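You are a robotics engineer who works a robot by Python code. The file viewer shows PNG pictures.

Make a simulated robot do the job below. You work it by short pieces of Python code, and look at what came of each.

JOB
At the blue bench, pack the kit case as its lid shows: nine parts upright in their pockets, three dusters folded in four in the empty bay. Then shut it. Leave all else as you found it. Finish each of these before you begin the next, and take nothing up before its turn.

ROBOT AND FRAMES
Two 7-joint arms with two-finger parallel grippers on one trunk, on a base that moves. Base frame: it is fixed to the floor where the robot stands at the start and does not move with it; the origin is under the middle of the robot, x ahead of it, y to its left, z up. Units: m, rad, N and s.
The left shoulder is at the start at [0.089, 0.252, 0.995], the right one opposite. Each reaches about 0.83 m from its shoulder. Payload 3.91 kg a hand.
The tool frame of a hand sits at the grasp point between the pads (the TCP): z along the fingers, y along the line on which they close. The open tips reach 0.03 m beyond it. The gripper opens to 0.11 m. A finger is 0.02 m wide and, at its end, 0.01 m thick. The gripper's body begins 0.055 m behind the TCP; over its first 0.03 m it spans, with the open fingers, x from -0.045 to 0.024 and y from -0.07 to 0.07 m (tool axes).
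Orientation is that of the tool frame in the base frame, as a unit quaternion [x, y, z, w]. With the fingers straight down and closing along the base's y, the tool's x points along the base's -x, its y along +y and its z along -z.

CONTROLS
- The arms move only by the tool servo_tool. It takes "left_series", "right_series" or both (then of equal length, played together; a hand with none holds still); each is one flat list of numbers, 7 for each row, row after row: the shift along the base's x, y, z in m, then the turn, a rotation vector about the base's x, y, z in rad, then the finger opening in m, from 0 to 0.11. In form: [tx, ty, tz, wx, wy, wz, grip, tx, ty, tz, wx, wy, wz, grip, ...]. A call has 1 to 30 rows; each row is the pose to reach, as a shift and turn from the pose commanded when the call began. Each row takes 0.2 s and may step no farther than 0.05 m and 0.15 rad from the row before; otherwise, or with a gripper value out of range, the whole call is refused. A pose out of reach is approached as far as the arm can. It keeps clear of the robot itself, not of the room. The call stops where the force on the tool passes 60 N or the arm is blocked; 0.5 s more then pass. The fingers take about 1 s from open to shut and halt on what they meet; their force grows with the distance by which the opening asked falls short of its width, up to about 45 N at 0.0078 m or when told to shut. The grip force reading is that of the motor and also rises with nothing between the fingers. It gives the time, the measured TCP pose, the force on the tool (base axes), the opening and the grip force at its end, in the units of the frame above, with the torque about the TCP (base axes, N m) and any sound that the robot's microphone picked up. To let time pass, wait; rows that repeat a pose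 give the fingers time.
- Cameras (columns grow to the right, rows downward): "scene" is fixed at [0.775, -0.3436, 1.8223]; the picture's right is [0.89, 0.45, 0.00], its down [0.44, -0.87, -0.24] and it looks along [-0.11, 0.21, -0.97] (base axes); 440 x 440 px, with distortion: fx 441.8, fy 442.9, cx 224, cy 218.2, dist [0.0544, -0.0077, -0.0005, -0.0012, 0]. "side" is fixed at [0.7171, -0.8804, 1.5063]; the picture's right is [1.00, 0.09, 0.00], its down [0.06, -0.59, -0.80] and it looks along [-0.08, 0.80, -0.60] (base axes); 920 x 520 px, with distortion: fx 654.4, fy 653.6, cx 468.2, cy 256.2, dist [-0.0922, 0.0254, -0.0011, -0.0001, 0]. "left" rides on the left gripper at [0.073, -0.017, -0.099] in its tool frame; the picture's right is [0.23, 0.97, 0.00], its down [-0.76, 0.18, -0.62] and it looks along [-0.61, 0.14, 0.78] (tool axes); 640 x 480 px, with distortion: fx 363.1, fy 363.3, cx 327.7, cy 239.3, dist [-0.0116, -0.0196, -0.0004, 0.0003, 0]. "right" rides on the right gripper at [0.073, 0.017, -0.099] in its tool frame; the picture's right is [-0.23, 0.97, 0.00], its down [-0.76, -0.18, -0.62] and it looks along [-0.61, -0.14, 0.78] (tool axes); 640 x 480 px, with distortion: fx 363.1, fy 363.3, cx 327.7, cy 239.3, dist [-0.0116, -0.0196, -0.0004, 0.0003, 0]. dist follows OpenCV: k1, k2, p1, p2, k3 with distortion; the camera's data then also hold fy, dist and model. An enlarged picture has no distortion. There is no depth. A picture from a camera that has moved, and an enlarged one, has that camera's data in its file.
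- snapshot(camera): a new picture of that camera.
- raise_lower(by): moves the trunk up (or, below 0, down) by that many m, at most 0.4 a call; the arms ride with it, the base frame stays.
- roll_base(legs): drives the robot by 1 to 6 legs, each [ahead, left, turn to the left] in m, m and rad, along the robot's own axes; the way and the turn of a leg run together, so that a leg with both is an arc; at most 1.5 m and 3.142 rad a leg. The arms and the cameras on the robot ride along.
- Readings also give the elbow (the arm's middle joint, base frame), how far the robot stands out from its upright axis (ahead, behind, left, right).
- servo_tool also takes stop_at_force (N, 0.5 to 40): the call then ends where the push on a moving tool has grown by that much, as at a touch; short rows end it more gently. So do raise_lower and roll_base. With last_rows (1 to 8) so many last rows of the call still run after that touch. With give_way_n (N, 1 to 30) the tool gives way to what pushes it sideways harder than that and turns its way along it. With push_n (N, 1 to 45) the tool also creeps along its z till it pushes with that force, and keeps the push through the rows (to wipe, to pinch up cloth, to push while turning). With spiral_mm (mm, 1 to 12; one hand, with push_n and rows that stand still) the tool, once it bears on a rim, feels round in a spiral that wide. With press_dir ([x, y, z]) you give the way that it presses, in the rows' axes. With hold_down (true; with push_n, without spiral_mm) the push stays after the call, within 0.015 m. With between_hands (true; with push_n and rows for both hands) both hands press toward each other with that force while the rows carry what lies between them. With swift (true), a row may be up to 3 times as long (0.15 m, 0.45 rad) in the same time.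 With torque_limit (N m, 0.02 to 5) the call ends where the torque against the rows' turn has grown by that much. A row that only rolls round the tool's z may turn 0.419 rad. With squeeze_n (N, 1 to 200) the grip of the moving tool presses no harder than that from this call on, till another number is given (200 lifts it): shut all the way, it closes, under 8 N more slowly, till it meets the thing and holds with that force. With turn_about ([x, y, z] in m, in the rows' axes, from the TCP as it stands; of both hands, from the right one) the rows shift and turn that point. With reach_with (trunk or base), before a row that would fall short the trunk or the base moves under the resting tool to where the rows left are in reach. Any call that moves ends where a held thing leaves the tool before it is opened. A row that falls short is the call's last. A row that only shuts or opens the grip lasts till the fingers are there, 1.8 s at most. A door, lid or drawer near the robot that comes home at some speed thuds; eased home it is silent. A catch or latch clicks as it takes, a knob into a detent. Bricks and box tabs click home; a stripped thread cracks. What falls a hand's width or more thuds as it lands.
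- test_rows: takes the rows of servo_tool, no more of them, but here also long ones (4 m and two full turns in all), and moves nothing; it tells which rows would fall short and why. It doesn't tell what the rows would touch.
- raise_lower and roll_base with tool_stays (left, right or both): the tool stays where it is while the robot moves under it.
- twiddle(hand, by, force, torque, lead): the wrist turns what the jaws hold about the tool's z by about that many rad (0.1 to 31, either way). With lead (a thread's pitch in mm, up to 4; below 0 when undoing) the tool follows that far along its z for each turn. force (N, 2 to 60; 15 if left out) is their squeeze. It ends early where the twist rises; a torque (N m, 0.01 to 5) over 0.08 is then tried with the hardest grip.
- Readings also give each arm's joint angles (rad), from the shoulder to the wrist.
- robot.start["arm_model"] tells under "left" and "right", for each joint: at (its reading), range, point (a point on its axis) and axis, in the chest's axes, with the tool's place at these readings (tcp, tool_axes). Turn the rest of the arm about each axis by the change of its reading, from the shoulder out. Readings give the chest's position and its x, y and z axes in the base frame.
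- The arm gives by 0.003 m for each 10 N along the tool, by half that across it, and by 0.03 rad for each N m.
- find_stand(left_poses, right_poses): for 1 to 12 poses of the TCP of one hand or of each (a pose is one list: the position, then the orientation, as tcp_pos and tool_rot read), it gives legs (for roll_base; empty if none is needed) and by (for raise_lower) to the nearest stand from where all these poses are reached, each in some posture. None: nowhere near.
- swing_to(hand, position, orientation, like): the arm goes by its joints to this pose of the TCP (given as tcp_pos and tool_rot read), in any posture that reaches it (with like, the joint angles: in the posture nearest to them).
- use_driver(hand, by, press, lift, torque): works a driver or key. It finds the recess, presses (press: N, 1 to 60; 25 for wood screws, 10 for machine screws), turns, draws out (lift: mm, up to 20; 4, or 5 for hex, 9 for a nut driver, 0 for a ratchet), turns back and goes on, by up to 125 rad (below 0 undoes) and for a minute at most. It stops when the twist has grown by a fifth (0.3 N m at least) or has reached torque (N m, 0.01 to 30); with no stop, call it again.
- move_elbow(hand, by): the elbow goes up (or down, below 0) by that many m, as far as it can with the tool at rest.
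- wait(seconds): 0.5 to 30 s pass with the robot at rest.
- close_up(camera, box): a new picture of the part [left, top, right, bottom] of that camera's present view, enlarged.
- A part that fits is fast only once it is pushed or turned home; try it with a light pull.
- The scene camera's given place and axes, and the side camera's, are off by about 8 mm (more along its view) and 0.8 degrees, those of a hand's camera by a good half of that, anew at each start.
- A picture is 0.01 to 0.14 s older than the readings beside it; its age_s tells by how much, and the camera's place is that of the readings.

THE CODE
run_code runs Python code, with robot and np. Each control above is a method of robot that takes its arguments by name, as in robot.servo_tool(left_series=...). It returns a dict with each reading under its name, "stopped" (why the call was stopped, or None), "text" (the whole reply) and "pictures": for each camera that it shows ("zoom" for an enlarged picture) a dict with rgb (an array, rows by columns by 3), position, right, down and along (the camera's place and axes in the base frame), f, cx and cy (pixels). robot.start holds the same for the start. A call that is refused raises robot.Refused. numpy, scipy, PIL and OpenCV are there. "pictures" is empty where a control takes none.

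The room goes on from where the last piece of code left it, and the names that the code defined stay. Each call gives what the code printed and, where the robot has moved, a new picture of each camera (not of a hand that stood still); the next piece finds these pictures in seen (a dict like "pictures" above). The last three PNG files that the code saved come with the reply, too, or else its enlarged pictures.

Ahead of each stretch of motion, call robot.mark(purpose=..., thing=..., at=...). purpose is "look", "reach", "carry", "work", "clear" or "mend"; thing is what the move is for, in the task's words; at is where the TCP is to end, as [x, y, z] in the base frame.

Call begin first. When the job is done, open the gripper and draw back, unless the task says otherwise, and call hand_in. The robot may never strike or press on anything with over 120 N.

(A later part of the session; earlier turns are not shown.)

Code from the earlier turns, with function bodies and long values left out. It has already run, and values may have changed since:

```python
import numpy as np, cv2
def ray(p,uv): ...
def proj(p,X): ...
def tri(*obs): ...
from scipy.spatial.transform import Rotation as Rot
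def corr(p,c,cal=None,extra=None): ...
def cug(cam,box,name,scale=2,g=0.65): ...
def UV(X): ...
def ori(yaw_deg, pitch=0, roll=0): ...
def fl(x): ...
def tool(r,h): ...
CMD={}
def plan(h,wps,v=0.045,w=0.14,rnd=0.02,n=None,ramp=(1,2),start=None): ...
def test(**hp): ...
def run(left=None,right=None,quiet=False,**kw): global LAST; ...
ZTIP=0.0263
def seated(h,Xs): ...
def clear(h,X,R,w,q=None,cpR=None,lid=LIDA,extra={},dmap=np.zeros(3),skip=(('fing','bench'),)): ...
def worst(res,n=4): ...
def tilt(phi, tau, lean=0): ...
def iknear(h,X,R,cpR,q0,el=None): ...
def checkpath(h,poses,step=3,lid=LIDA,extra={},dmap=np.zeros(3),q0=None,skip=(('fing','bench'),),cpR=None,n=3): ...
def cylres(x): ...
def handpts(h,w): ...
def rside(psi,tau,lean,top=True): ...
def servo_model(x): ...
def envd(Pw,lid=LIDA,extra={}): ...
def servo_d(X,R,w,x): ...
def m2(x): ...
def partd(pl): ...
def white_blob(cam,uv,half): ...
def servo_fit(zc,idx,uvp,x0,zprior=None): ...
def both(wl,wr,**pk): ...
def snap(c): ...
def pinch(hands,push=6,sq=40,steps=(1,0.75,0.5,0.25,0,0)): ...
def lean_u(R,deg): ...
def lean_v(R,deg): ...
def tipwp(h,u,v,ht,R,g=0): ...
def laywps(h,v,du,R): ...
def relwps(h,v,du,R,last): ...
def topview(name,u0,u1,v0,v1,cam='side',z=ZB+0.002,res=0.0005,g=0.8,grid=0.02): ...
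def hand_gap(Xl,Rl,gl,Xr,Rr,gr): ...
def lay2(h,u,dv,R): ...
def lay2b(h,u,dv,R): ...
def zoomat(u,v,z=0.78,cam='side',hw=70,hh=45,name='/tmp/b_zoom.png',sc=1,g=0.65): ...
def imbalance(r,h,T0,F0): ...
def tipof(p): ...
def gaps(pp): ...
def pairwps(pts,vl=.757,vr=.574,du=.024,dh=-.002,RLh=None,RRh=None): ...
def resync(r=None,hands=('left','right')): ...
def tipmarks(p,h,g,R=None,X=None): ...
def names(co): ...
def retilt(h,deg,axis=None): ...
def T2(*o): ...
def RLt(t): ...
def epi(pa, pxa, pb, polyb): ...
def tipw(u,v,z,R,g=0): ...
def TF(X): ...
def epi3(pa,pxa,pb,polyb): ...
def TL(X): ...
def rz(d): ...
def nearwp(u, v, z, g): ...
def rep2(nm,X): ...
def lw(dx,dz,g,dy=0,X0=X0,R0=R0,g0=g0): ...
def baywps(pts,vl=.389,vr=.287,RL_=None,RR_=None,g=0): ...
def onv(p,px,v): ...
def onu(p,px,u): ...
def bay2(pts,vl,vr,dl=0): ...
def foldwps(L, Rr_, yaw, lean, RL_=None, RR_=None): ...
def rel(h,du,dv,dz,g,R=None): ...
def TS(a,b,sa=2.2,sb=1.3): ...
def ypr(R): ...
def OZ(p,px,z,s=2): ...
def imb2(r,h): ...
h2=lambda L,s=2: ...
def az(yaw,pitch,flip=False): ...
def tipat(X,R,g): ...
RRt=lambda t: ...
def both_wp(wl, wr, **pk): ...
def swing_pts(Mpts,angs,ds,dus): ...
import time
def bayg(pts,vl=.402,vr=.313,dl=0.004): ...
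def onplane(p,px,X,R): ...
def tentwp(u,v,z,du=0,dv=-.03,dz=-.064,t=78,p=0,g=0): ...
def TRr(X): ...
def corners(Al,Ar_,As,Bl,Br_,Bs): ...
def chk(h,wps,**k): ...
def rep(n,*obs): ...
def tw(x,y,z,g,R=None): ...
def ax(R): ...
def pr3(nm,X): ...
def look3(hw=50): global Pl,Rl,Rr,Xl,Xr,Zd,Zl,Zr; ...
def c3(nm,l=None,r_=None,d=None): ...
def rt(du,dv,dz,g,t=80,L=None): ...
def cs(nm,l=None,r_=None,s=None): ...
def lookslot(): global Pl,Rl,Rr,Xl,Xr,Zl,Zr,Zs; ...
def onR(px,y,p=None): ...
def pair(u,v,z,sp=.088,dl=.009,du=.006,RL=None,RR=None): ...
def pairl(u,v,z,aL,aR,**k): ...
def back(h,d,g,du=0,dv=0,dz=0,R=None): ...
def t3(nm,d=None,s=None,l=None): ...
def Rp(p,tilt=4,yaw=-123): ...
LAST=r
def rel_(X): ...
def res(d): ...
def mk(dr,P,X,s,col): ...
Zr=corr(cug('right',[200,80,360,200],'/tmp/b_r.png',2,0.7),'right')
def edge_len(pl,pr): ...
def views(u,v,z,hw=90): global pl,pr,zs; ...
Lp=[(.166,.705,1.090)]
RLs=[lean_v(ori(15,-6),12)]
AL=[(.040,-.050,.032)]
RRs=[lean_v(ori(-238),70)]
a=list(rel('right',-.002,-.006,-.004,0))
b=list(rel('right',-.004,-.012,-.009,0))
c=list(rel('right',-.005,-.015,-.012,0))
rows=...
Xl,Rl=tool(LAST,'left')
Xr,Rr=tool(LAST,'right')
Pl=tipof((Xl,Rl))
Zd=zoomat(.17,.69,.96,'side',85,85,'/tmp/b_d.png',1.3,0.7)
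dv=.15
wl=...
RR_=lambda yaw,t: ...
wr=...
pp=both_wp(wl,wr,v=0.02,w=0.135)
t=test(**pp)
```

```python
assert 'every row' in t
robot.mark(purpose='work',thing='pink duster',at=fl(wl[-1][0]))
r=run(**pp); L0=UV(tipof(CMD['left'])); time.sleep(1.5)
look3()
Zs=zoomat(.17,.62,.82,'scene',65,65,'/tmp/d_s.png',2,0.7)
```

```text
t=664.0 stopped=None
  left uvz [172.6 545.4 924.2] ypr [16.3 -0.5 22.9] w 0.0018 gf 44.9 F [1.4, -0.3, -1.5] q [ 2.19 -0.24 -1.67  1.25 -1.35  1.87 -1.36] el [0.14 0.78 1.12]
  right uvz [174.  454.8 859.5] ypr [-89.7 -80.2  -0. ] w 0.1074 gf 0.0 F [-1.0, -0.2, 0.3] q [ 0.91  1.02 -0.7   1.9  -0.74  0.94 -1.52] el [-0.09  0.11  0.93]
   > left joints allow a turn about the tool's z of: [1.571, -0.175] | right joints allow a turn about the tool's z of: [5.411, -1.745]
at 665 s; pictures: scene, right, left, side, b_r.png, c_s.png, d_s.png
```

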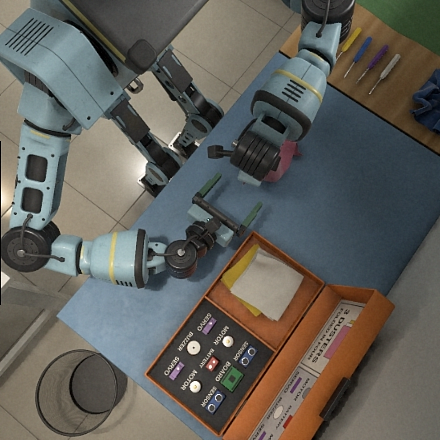

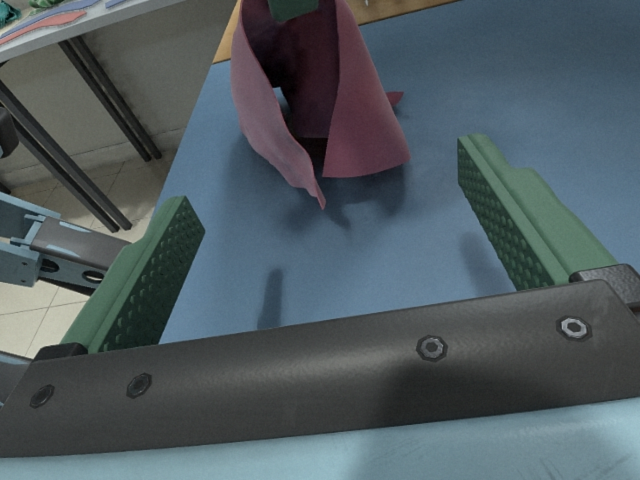

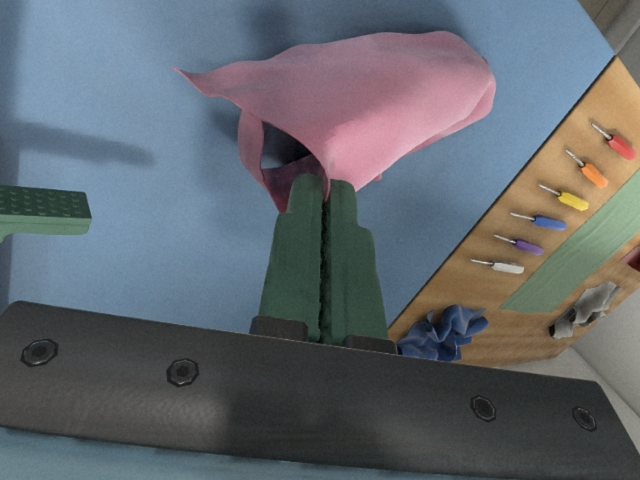

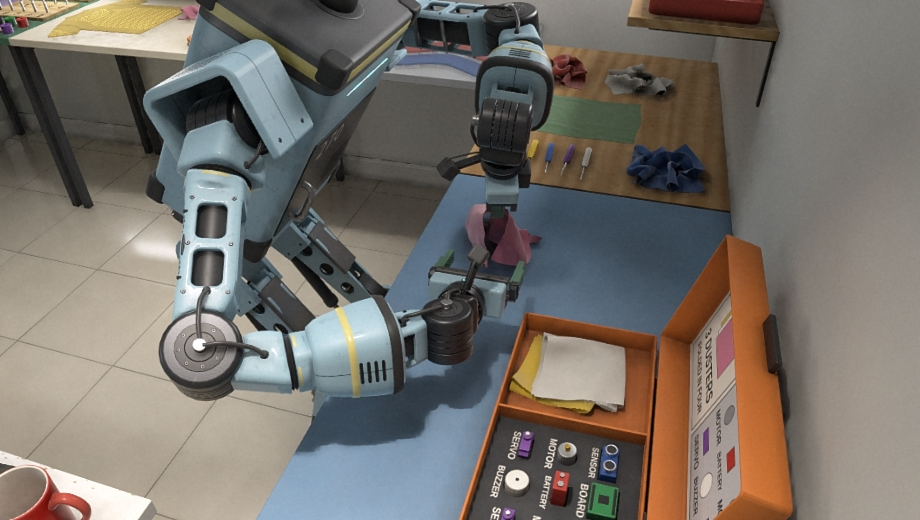

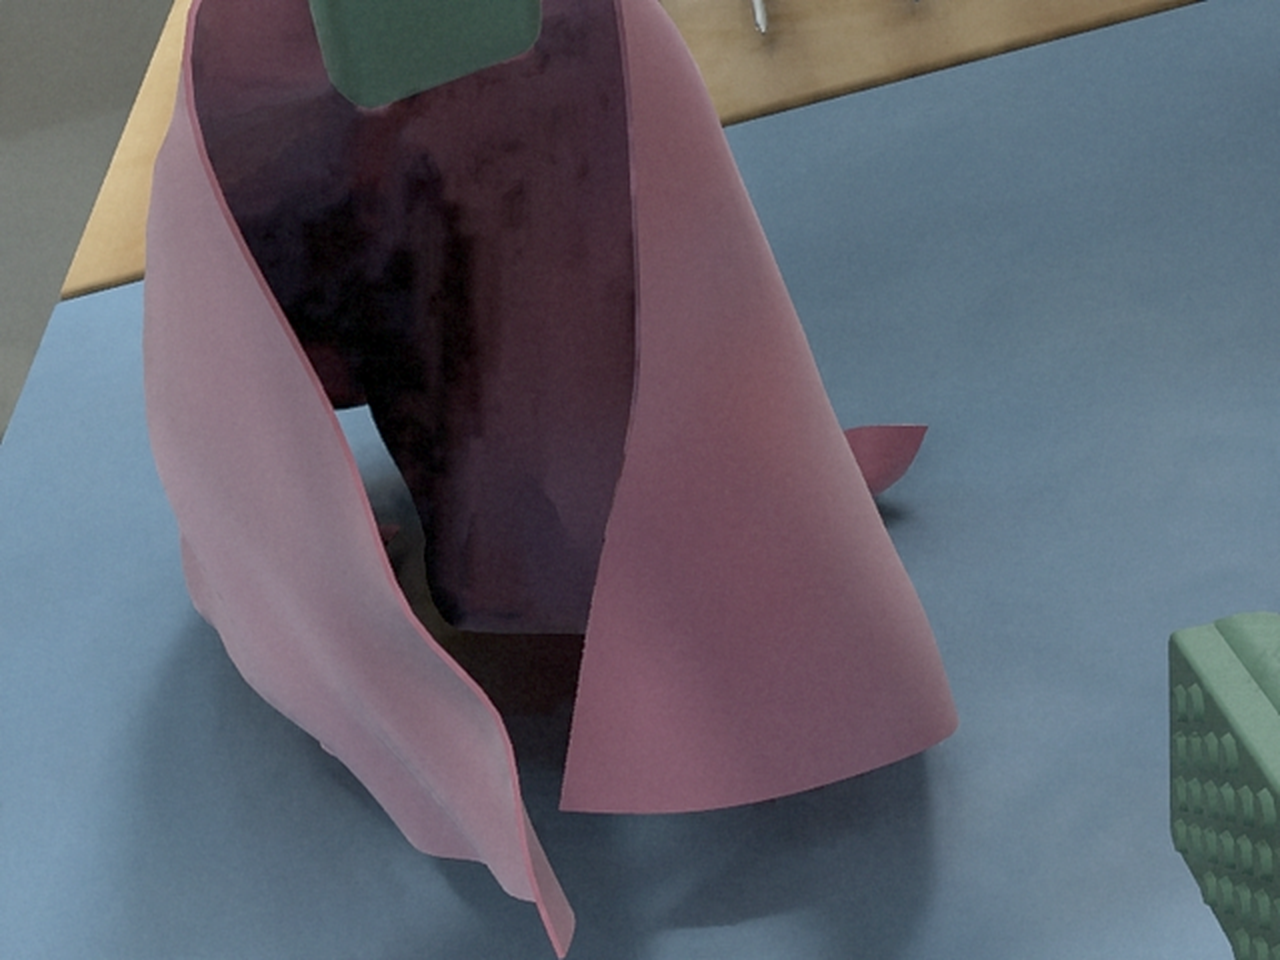

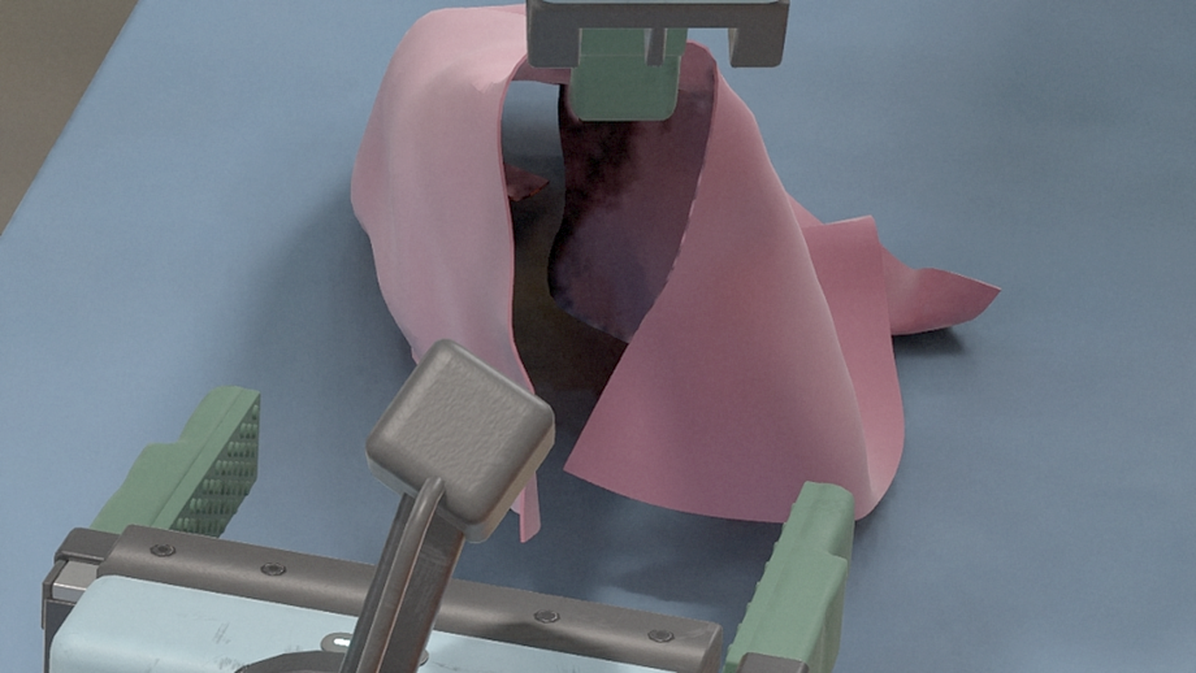

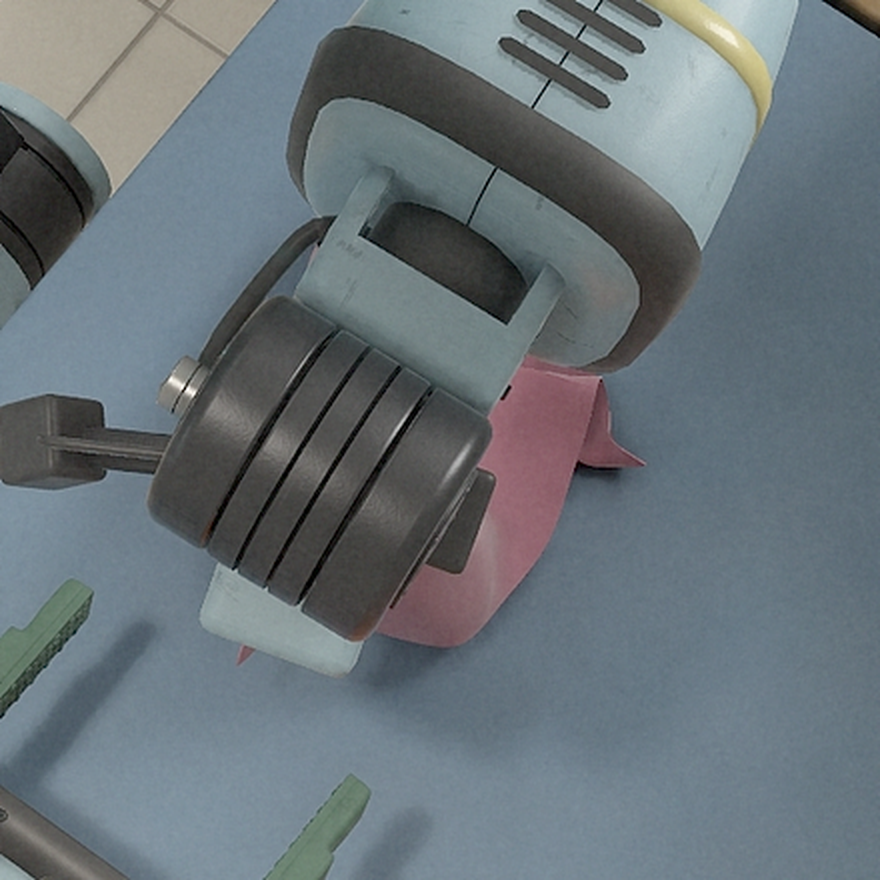

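```python
Zl=corr(cug('left',[160,20,400,200],'/tmp/a_l.png',2,0.8),'left')
A=c3('A',(80,258),(560,958),(525,540)); B=c3('B',None,(560,810),(565,470))
c3('B flank',None,(956,728),(860,520)); c3('DB',None,(927,427),(1000,290))
e2S=[(x/1.3,y/1.3) for x,y in [(715,70),(712,130),(695,200),(670,270),(630,345),(565,470)]]
for p in h2([(622,50),(635,200),(638,360),(622,480),(590,610),(575,720)]):
    pr3('eB',epi3(Zr,p,Zd,e2S))
eAS=[(x/1.3,y/1.3) for x,y in [(520,65),(502,110),(503,170),(512,260),(515,350),(535,395),(528,490),(525,540)]]
for p in h2([(190,60),(215,180),(280,310),(345,440),(395,580),(490,700),(520,820)]):
    pr3('eA',epi3(Zr,p,Zd,eAS))
```

```text
A rel left tip [ -5. -50. -79.] 94 in right [-29.5  -9.   56.1] [0.0012, 0.0027, 0.0022]
B rel left tip [  4. -60. -52.] 79 in right [-3.9 -0.  42.2] [0.001, 0.001]
B flank rel left tip [  52.    9. -105.] 118 in right [-45.3  47.7 118.6] [0.0009, 0.0009]
DB rel left tip [  63.  111. -114.] 172 in right [-36.7  59.9 220.8] [0.001, 0.001]
eB [ 23. -34.   3.] 41
eB [ 22. -48.  -4.] 53
eB [ 21. -77.  -3.] 80
eB [ 19. -81.  -9.] 84
eB [ 13. -68. -26.] 74
eB [ 10. -71. -35.] 80
eA [  15. -140.   36.] 145
eA [-28.  25. -17.] 41
eA [  11. -124.   24.] 126
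eA [   9. -112.   13.] 113
eA [  0. -77. -15.] 78
eA [  15. -128.    8.] 129
eA [  14. -127.    0.] 128
at 665 s; pictures: a_l.png
```

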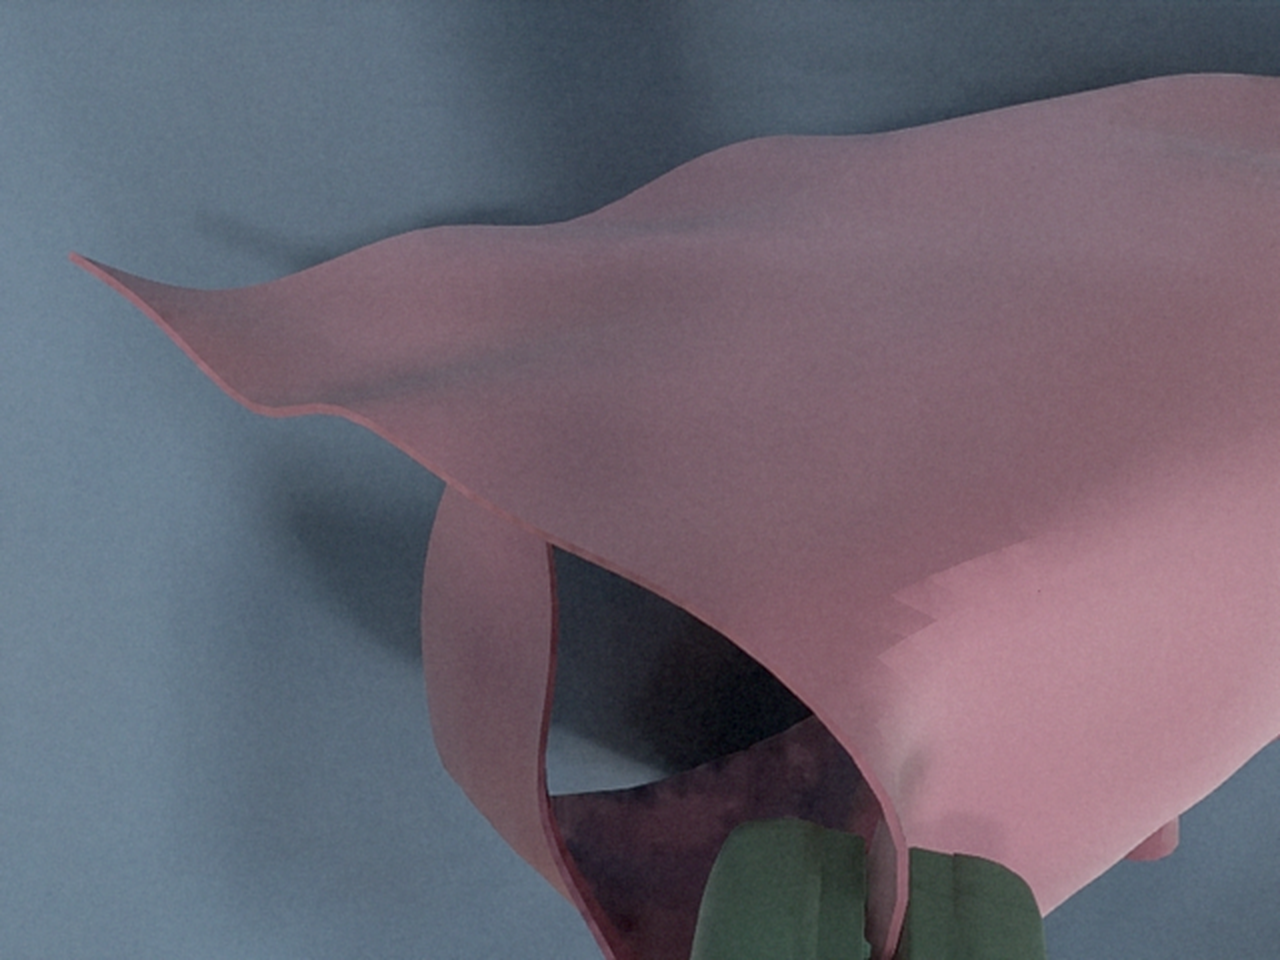

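```python
A=c3('A',(72,256),(560,958),None)
print(np.round((UV(tri((Zl,(36,128)),(Zs,(120,331)))[0])-UV(Pl))*1000))
eBr=h2([(622,0),(628,100),(635,200),(638,360),(622,480),(590,610),(575,720),(560,810)])
for p in h2([(605,945),(570,880),(548,820),(543,760),(548,690),(553,620),(548,545)]):
    X=epi3(Zl,p,Zr,eBr); pr3('eB %s'%np.round(proj(Zr,[X])[0]*2),X)
eAr=h2([(192,0),(188,60),(215,180),(280,310),(345,440),(395,580),(440,650),(495,705),(520,820),(560,958)])
for p in h2([(905,870),(870,780),(790,690),(680,600),(550,540),(440,475),(340,410),(265,410),(170,330)]):
    X=epi3(Zl,p,Zr,eAr); pr3('eA %s'%np.round(proj(Zr,[X])[0]*2),X)
o,v=ray(Zr,(280,405))
for z in (-.07,-.08,-.09,-.10,-.11):
    s=(Pl[2]+z-o[2])/v[2]; X=o+s*v; pr3('B ray %s'%np.round(proj(Zl,[X])[0]*2),X)
o,v=ray(Zr,(478,364))
for z in (-.08,-.09,-.10,-.11):
    s=(Pl[2]+z-o[2])/v[2]; X=o+s*v; pr3('B flank ray %s %s'%(np.round(proj(Zl,[X])[0]*2),np.round(proj(Zs,[X])[0]*2)),X)
```

```text
A rel left tip [ -4. -50. -82.] 96 in right [-32.4  -8.1  56.8] [0.0013, 0.0013]
[ -6. -50. -77.]
eB [636. 276.] [ 20.  -4. -28.] 34
eB [638. 355.] [ 18.  -6. -35.] 40
eB [630. 419.] [ 16.  -7. -41.] 45
eB [622. 480.] [ 14.  -7. -49.] 51
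eB [607. 542.] [ 10.  -5. -57.] 58
eB [592. 601.] [  6.  -4. -65.] 66
eB [581. 672.] [  3.  -3. -75.] 76
eA [203. -20.] [-13.  -9.  10.] 19
eA [190.  29.] [-16. -11.   7.] 20
eA [206. 139.] [-17. -15.  -1.] 23
eA [276. 304.] [-15. -17. -16.] 28
eA [346. 442.] [-12. -23. -29.] 39
eA [386. 557.] [-11. -29. -39.] 50
eA [505. 752.] [ -5. -30. -66.] 73
eA [507. 762.] [ -4. -36. -63.] 73
eA [538. 883.] [ -4. -43. -76.] 87
B ray [223. 420.] [  0. -38. -70.] 79
B ray [348. 408.] [ -2. -25. -80.] 84
B ray [456. 398.] [ -4. -12. -90.] 91
B ray [550. 388.] [  -6.    0. -100.] 100
B ray [633. 380.] [  -8.   13. -110.] 111
B flank ray [196. 839.] [401. 698.] [ 47. -25. -80.] 96
B flank ray [291. 831.] [423. 683.] [ 49. -12. -90.] 103
B flank ray [375. 825.] [444. 668.] [  51.    1. -100.] 112
B flank ray [448. 820.] [465. 654.] [  52.   13. -110.] 123
at 665 s; pictures: none, as the robot has not moved
```

```python
def rty(du,dv,dz,g,t=85,yaw=0,L=None):
    L=L0 if L is None else L
    return tipw(L[0]+du,L[1]+dv,L[2]+dz,Rot.from_euler('z',np.radians(yaw))*RRt(t),g)
wr=[rty(.010,-.03,-.056,.108,84,6),rty(.000,.018,-.060,.106,85,12)]
pr_=plan('right',wr,v=0.018,w=0.1)+[list(rty(-.002,.018,-.060,.092,85,12)),list(rty(-.004,.018,-.060,.080,85,12)),list(rty(-.005,.018,-.060,.068,85,12))]
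print(len(pr_),[int(1000*hand_gap(*CMD['left'],*p)[0]) for p in pr_], ax(pr_[-1][1]))
t=test(right=pr_); print(t); assert 'every row' in t
checkpath('right',pr_,step=3)
assert min(hand_gap(*CMD['left'],*p)[0] for p in pr_)>.012
robot.mark(purpose='reach',thing='two corners of the pink duster',at=fl(pr_[-1][0]))
r=run(right=pr_); time.sleep(1)
lookslot()
```

```text
10 [65, 57, 50, 41, 28, 20, 17, 16, 16, 16] [[-0.02, 0.09, 1.0], [0.98, 0.21, -0.0], [-0.21, 0.97, -0.09]]
every row is in reach
0 [177. 464. 859.] e0.000 m0.64 el [-0.08  0.11  0.92] [('body-case', 42), ('fing-case', 49), ('body-bench', 55)]
3 [181. 512. 846.] e0.000 m0.74 el [-0.05  0.15  0.89] [('body-case', 23), ('wrist-case', 24), ('body-bench', 37)]
6 [175. 547. 842.] e0.000 m0.77 el [-0.03  0.18  0.88] [('wrist-case', 14), ('body-case', 17), ('body-bench', 33)]
9 [170. 547. 842.] e0.000 m0.75 el [-0.03  0.17  0.88] [('wrist-case', 16), ('body-case', 20), ('body-bench', 33)]
t=667.9 stopped=None
  right uvz [169.8 547.1 839.4] ypr [-78.8 -84.7  -1. ] w 0.0683 gf 0.1 F [-0.8, -0.5, 0.2] q [ 1.04  0.74 -0.86  1.76 -0.82  1.05 -1.52] el [-0.03  0.17  0.88]
   > right joints allow a turn about the tool's z of: [5.585, -1.745]
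at 668 s; pictures: scene, right, side, a_l.png, b_r.png, c_s.png
```

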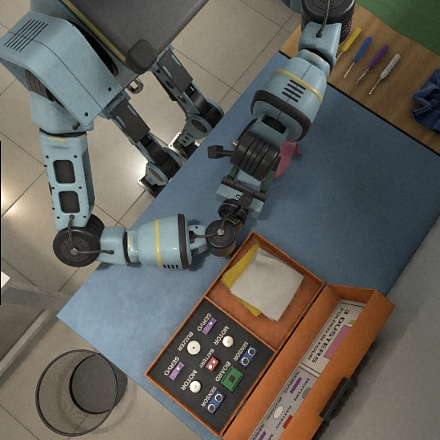

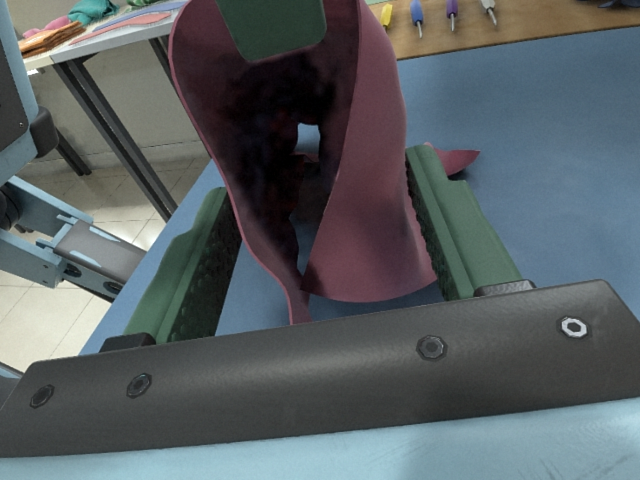

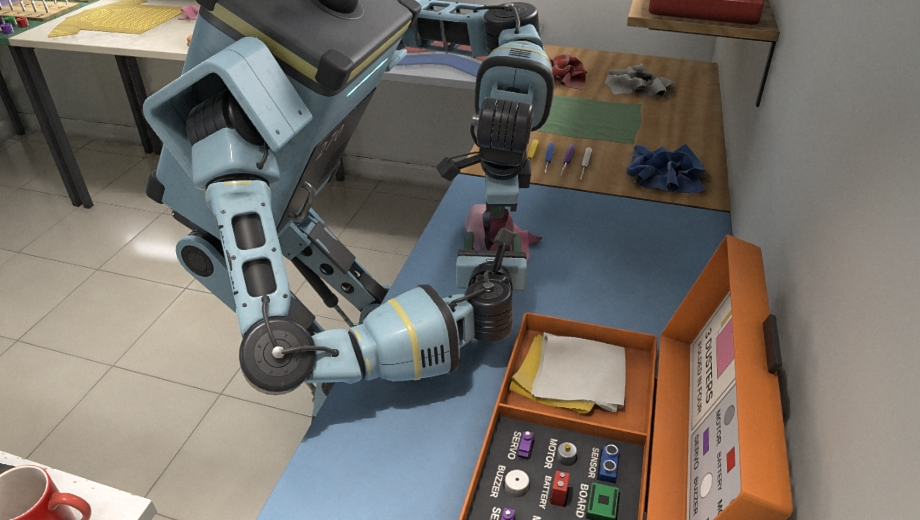

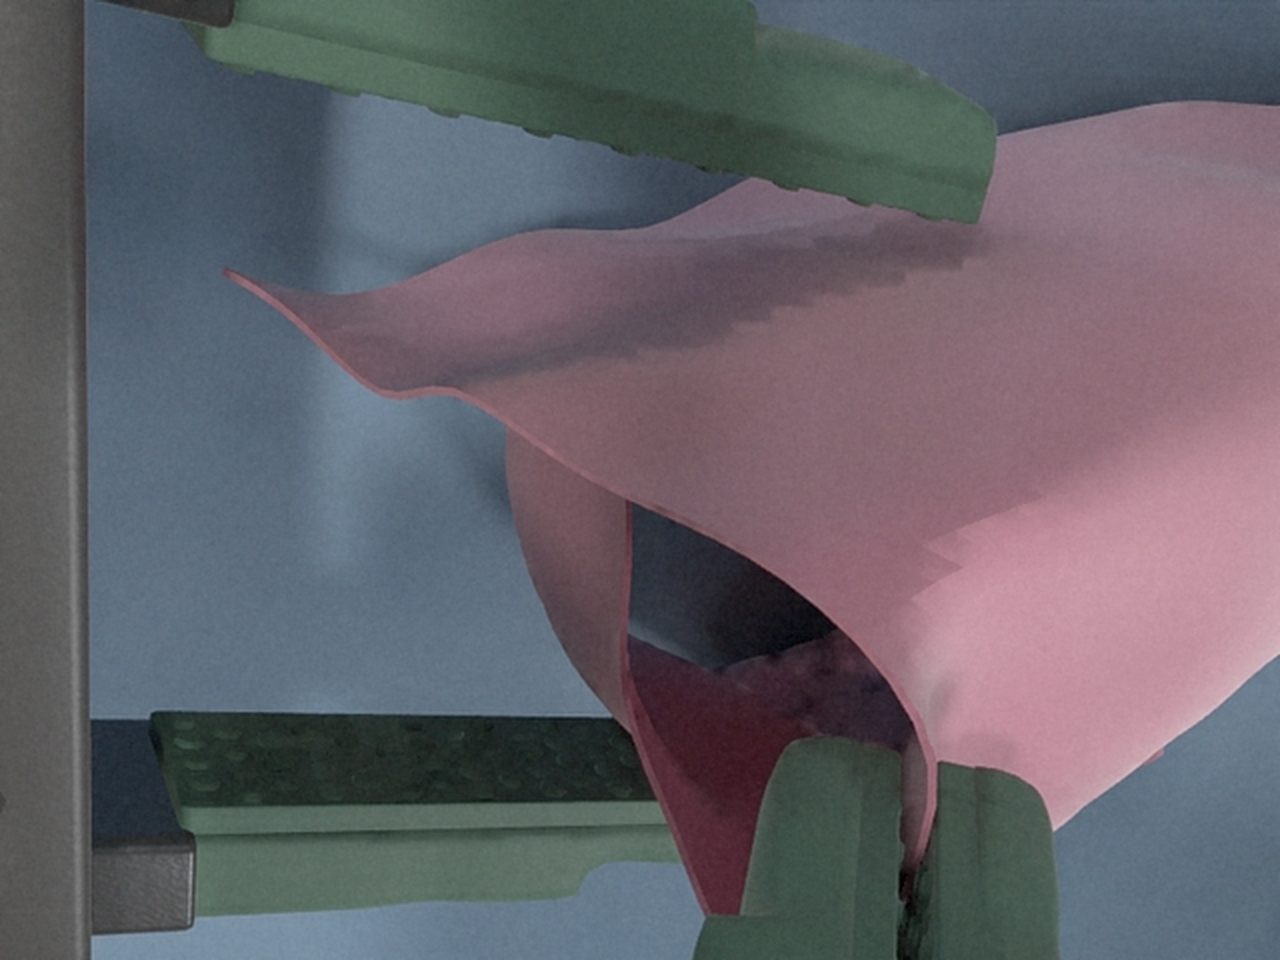

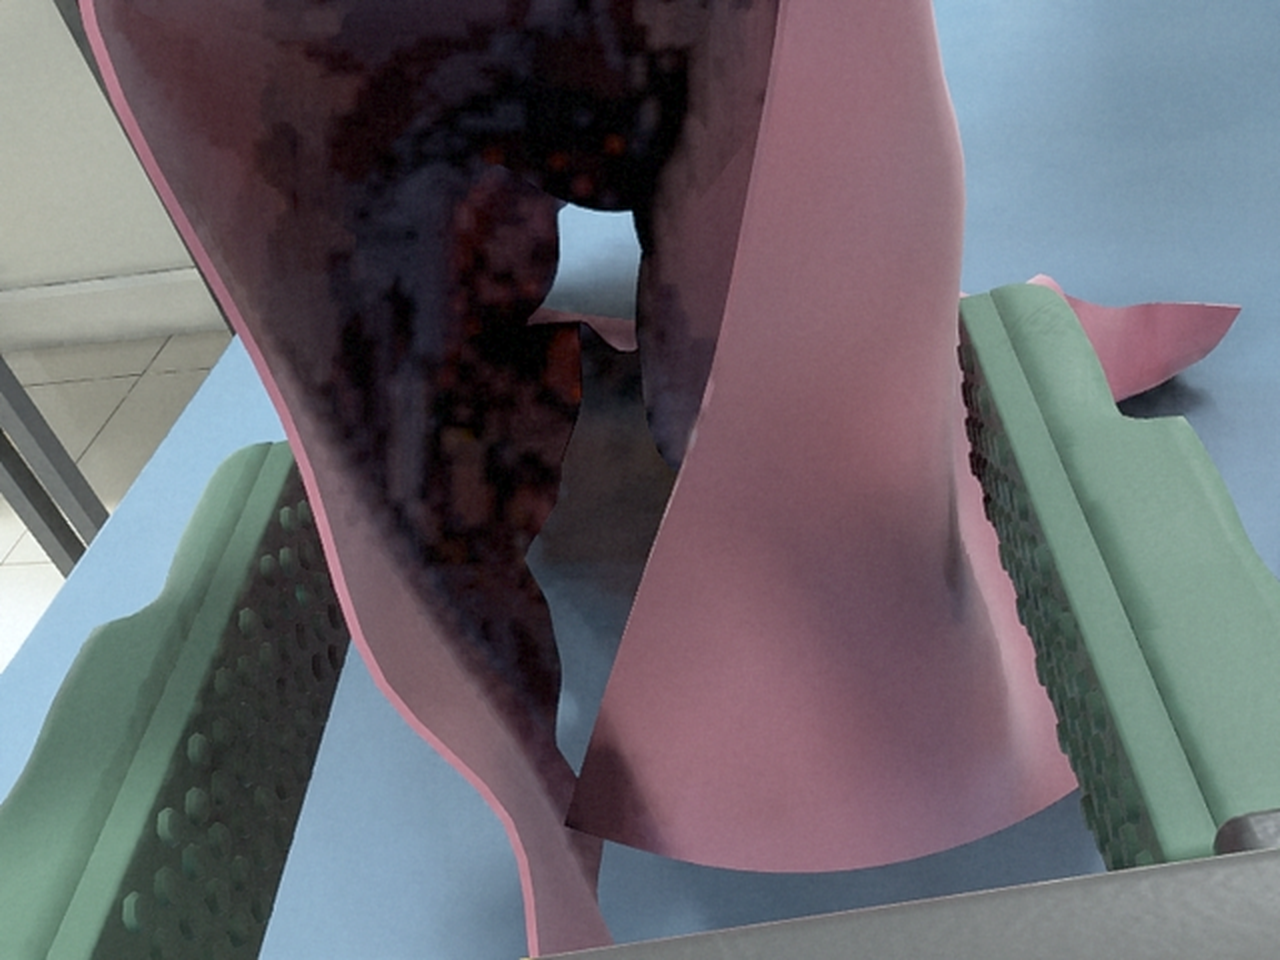

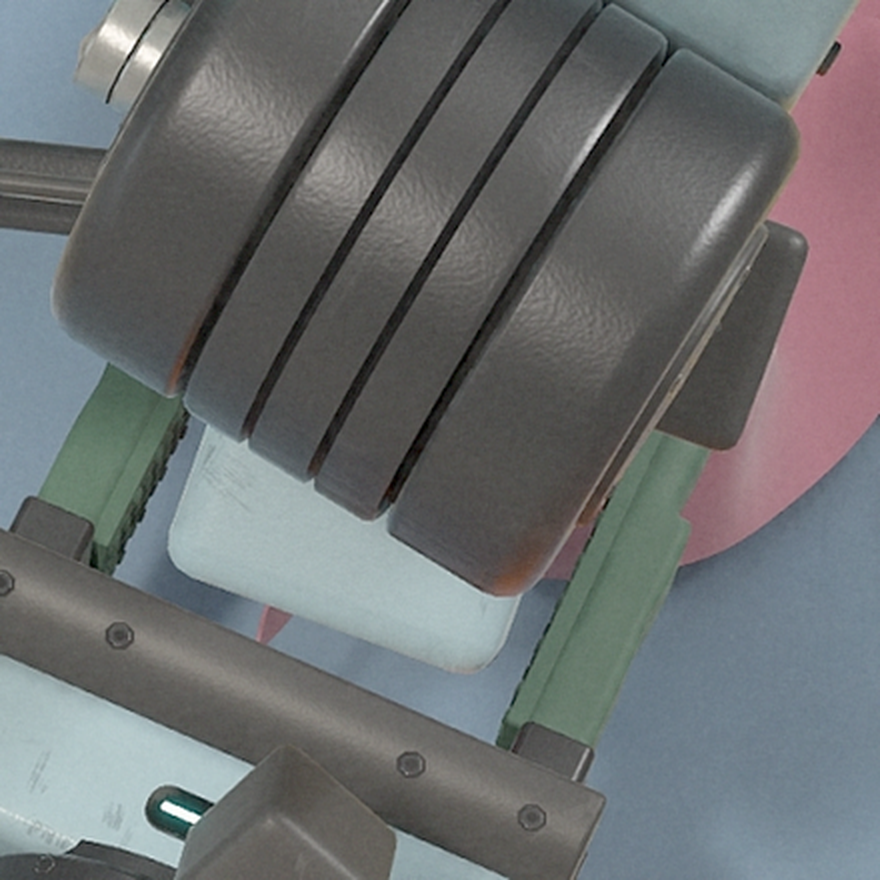

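```python
eBr=h2([(778,0),(760,140),(738,260),(712,380),(680,470),(645,575),(610,685),(566,825)])
for p in h2([(705,905),(670,825),(640,745),(625,680),(626,600),(629,505)]):
    X=epi3(Zl,p,Zr,eBr); pr3('eB %s'%np.round(proj(Zr,[X])[0]*2),X)
eAr=h2([(88,0),(140,150),(210,290),(285,420),(325,545),(365,660),(430,740),(490,795),(522,870),(533,955)])
for p in h2([(890,680),(790,580),(630,500),(520,430),(450,392),(385,394),(320,335)]):
    X=epi3(Zl,p,Zr,eAr); pr3('eA %s'%np.round(proj(Zr,[X])[0]*2),X)
for nm,px in (('B',(566,825)),('B low edge',(830,872)),('A side edge',(600,850))):
    o,v=ray(Zr,(px[0]/2,px[1]/2))
    for z in (-.08,-.09,-.10,-.11):
        s=(Pl[2]+z-o[2])/v[2]; X=o+s*v; pr3(nm+' ray %s'%np.round(proj(Zl,[X])[0]*2),X)
```

```text
eB [768.  76.] [ 20.  -4. -18.] 28
eB [745. 221.] [ 17.  -7. -27.] 33
eB [719. 349.] [ 14.  -9. -36.] 40
eB [692. 435.] [ 10. -10. -43.] 45
eB [663. 522.] [  5.  -9. -53.] 54
eB [633. 614.] [ -1.  -8. -65.] 65
eA [112. -52.] [-17. -13.  -0.] 22
eA [114.  77.] [-18. -18.  -6.] 26
eA [264. 385.] [-13. -25. -25.] 38
eA [342. 596.] [-12. -31. -40.] 52
eA [446. 755.] [ -8. -33. -55.] 65
eA [512. 849.] [ -4. -37. -62.] 72
eA [528. 963.] [ -4. -42. -71.] 83
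B ray [513. 343.] [ -9. -21. -80.] 83
B ray [569. 296.] [-14. -14. -90.] 92
B ray [621. 254.] [ -19.   -7. -100.] 102
B ray [668. 215.] [ -24.    1. -110.] 113
B low edge ray [396. 542.] [ 18. -26. -80.] 86
B low edge ray [444. 507.] [ 15. -19. -90.] 93
B low edge ray [488. 476.] [  13.  -12. -100.] 102
B low edge ray [527. 447.] [  11.   -5. -110.] 111
A side edge ray [476. 369.] [ -4. -24. -80.] 84
A side edge ray [530. 324.] [ -9. -17. -90.] 92
A side edge ray [580. 282.] [ -14.  -10. -100.] 101
A side edge ray [625. 245.] [ -18.   -3. -110.] 112
at 668 s; pictures: none, as the robot has not moved
```

```python
low=h2([(566,825),(650,850),(740,867),(830,872),(920,860),(1000,830),(1075,785)])
for p in h2([(507,430),(507,480),(520,555),(545,615),(580,675),(625,725)]):
    X=epi3(Zl,p,Zr,low); pr3('low %s'%np.round(proj(Zr,[X])[0]*2),X)
sideA=h2([(610,940),(598,890),(600,850),(560,750),(560,680),(545,590),(526,560),(545,515),(580,400)])
for p in h2([(330,294),(400,278),(470,250),(540,230),(640,228),(700,205),(750,180)]):
    X=epi3(Zl,p,Zr,sideA); pr3('sideA %s'%np.round(proj(Zr,[X])[0]*2),X)
Zr2=corr(cug('right',[265,240,385,330],'/tmp/b_r.png',2,0.6),'right')
```

```text
low [771. 868.] [   7.  -12. -100.] 101
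low [855. 868.] [  14.   -8. -105.] 107
low [963. 844.] [  26.   -1. -110.] 113
low [1042.  805.] [  34.    7. -113.] 118
low [1088.  764.] [  39.   13. -112.] 120
low [1104.  727.] [  41.   17. -111.] 119
sideA [585. 979.] [ -3. -37. -82.] 90
sideA [596. 962.] [ -7. -30. -91.] 96
sideA [604. 950.] [ -11.  -22. -102.] 105
sideA [607. 929.] [ -15.  -13. -112.] 113
sideA [600. 854.] [ -20.   -1. -114.] 116
sideA [590. 826.] [ -25.    8. -120.] 123
sideA [584. 809.] [ -30.   16. -127.] 131
at 668 s; pictures: b_r.png
```

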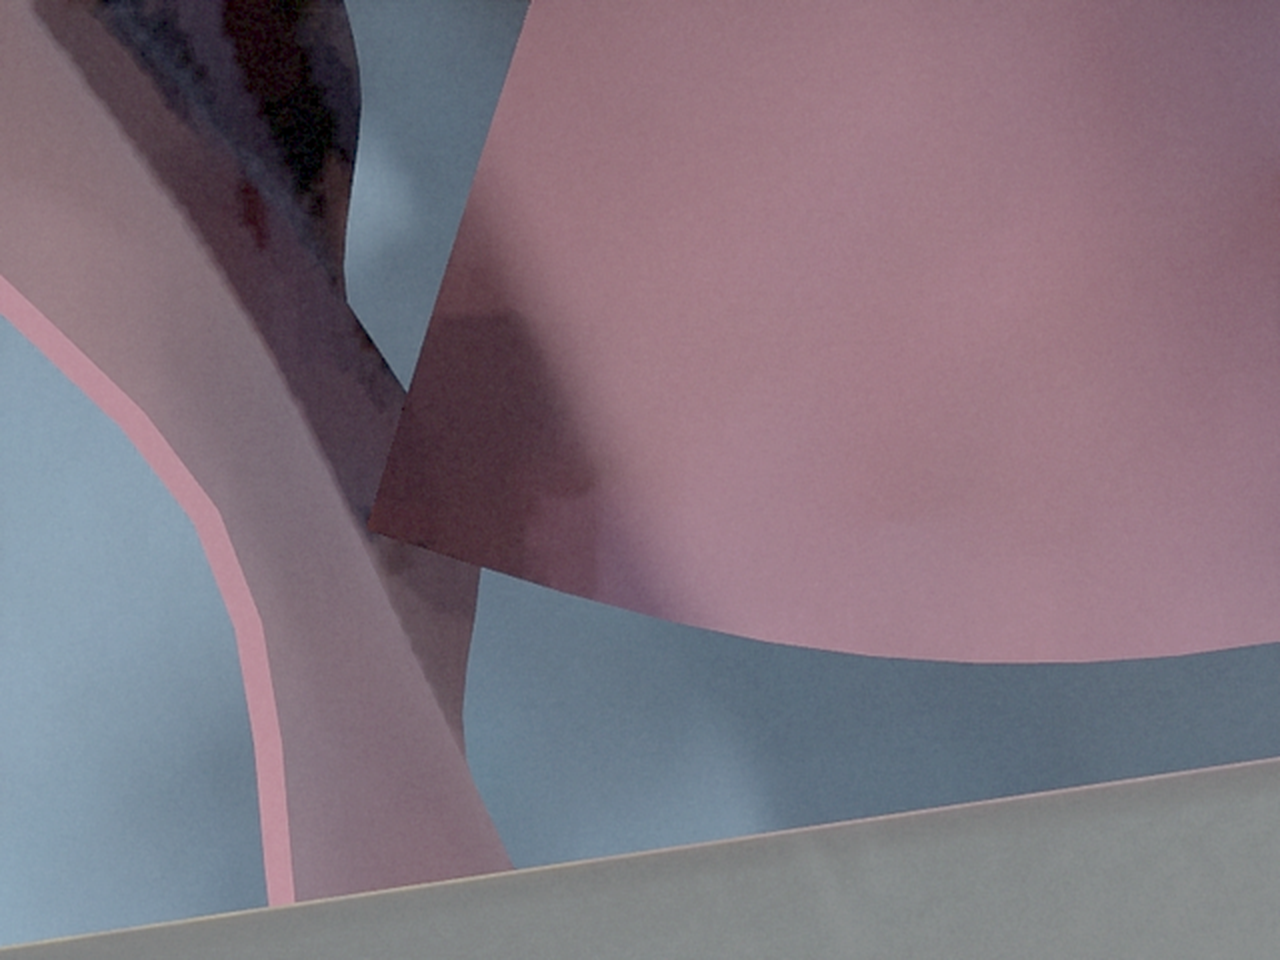

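```python
def rnear(pu,pv,dz,g,t=84,yaw=0):
    # pose from the place of the near finger's pad tip
    a=np.radians(yaw); return rty(pu+g/2*np.cos(a),pv+g/2*np.sin(a),dz,g,t,yaw)
wr=[rty(.000,.014,-.060,.088,85,12),rty(.012,-.030,-.056,.080,84,10),rnear(-.010,-.052,-.050,.064,84,10),rnear(.012,-.050,-.050,.060,84,10),rnear(.006,-.022,-.052,.060,84,10)]
pr_=[list(rty(-.002,.018,-.060,.084,85,12))]+plan('right',wr,v=0.016,w=0.1,rnd=0.008,start=list(rty(-.002,.018,-.060,.084,85,12)))
print(len(pr_),[int(1000*hand_gap(*CMD['left'],*p)[0]) for p in pr_])
print([np.round((UV(p[0]+p[1].apply([0,-p[2]/2,ZTIP]))-L0)*1000).tolist() for p in pr_])
t=test(right=pr_); print(t); assert 'every row' in t
checkpath('right',pr_,step=2)
```

```text
10 [16, 22, 31, 43, 52, 52, 53, 47, 41, 40]
[[-43.0, 9.0, -60.0], [-41.0, 0.0, -60.0], [-36.0, -13.0, -58.0], [-31.0, -26.0, -57.0], [-25.0, -39.0, -55.0], [-11.0, -49.0, -51.0], [5.0, -51.0, -50.0], [10.0, -39.0, -51.0], [7.0, -28.0, -52.0], [6.0, -22.0, -52.0]]
every row is in reach
0 [173. 547. 842.] e0.000 m0.76 el [-0.03  0.17  0.88] [('wrist-case', 15), ('body-case', 18), ('body-bench', 33)]
2 [180. 525. 844.] e0.000 m0.78 el [-0.04  0.16  0.88] [('wrist-case', 16), ('body-case', 19), ('body-bench', 36)]
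4 [188. 497. 848.] e0.000 m0.80 el [-0.04  0.15  0.89] [('wrist-case', 19), ('body-case', 21), ('body-bench', 40)]
6 [209. 484. 853.] e0.000 m0.82 el [-0.03  0.16  0.9 ] [('body-case', 12), ('wrist-case', 19), ('fore-case', 34)]
8 [211. 507. 851.] e0.000 m0.86 el [-0.02  0.17  0.89] [('body-case', 9), ('wrist-case', 17), ('fore-case', 31)]
9 [210. 512. 851.] e0.000 m0.87 el [-0.02  0.17  0.89] [('body-case', 10), ('wrist-case', 17), ('fore-case', 31)]
at 668 s; pictures: scene, side
```

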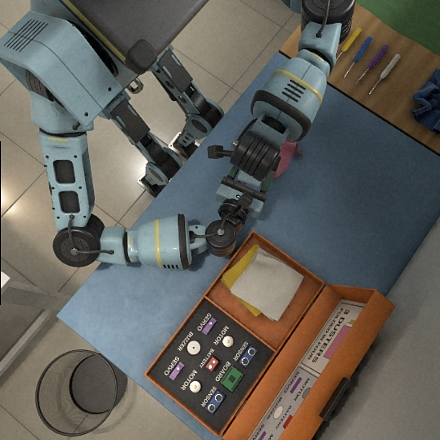

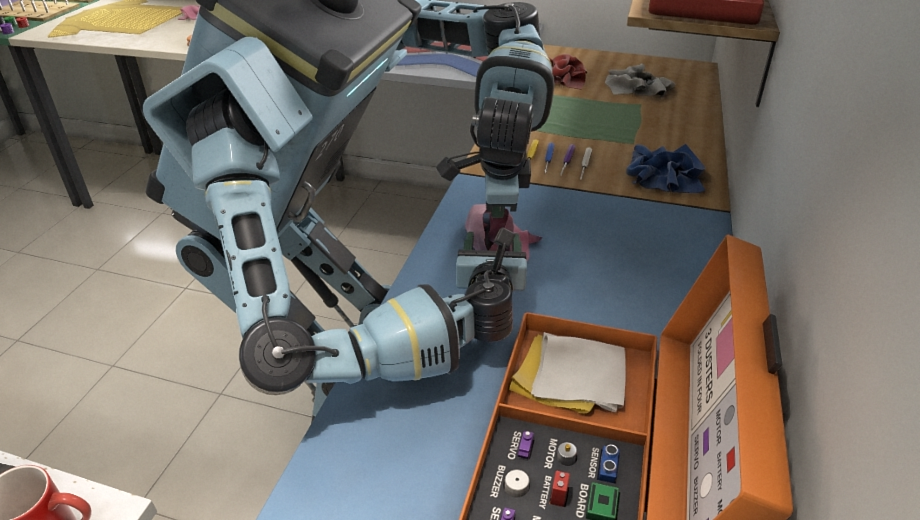

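```python
wr=[rty(.000,.014,-.060,.088,85,12),rty(.012,-.030,-.055,.080,80,8),rnear(-.010,-.052,-.050,.064,78,6),rnear(.011,-.050,-.050,.060,78,6),rnear(.006,-.022,-.053,.060,78,6)]
pr_=[list(rty(-.002,.018,-.060,.084,85,12))]+plan('right',wr,v=0.015,w=0.1,rnd=0.008,start=list(rty(-.002,.018,-.060,.084,85,12)))
print(len(pr_),[int(1000*hand_gap(*CMD['left'],*p)[0]) for p in pr_])
t=test(right=pr_); print(t); assert 'every row' in t
checkpath('right',pr_,step=2)
robot.mark(purpose='work',thing='far flap of the pink duster',at=fl(pr_[-1][0]))
r=run(right=pr_); time.sleep(1)
def look2():
    global Xl,Rl,Xr,Rr,Zl,Zr,Pl
    Xl,Rl=tool(LAST,'left'); Xr,Rr=tool(LAST,'right'); Pl=tipof((Xl,Rl))
    Zl=corr(cug('left',[120,30,400,240],'/tmp/a_l.png',2,0.8),'left')
    Zr=corr(cug('right',[110,10,530,325],'/tmp/b_r.png',2,0.8),'right')
look2()
```

```text
10 [16, 21, 27, 35, 41, 48, 52, 44, 35, 30]
every row is in reach
0 [173. 547. 842.] e0.000 m0.76 el [-0.03  0.17  0.88] [('wrist-case', 15), ('body-case', 18), ('body-bench', 33)]
2 [180. 524. 845.] e0.000 m0.75 el [-0.04  0.16  0.89] [('wrist-case', 23), ('body-case', 24), ('body-bench', 39)]
4 [187. 497. 850.] e0.000 m0.73 el [-0.04  0.14  0.9 ] [('body-case', 33), ('wrist-case', 38), ('body-bench', 47)]
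6 [207. 482. 855.] e0.000 m0.77 el [-0.04  0.14  0.91] [('body-case', 23), ('wrist-case', 43), ('fing-case', 51)]
8 [210. 505. 853.] e0.000 m0.77 el [-0.03  0.15  0.91] [('body-case', 20), ('wrist-case', 40), ('body-bench', 52)]
9 [209. 511. 852.] e0.000 m0.76 el [-0.03  0.15  0.9 ] [('body-case', 21), ('wrist-case', 40), ('body-bench', 51)]
t=670.4 stopped=None
  right uvz [207.5 511.1 850.1] ypr [-83.1 -78.2   0.6] w 0.0612 gf 0.0 F [-1.1, -0.6, 0.4] q [ 1.12  0.82 -0.85  1.74 -0.86  1.02 -1.44] el [-0.03  0.15  0.9 ]
   > right joints allow a turn about the tool's z of: [5.411, -1.745]
at 672 s; pictures: scene, right, side, a_l.png, b_r.png
```

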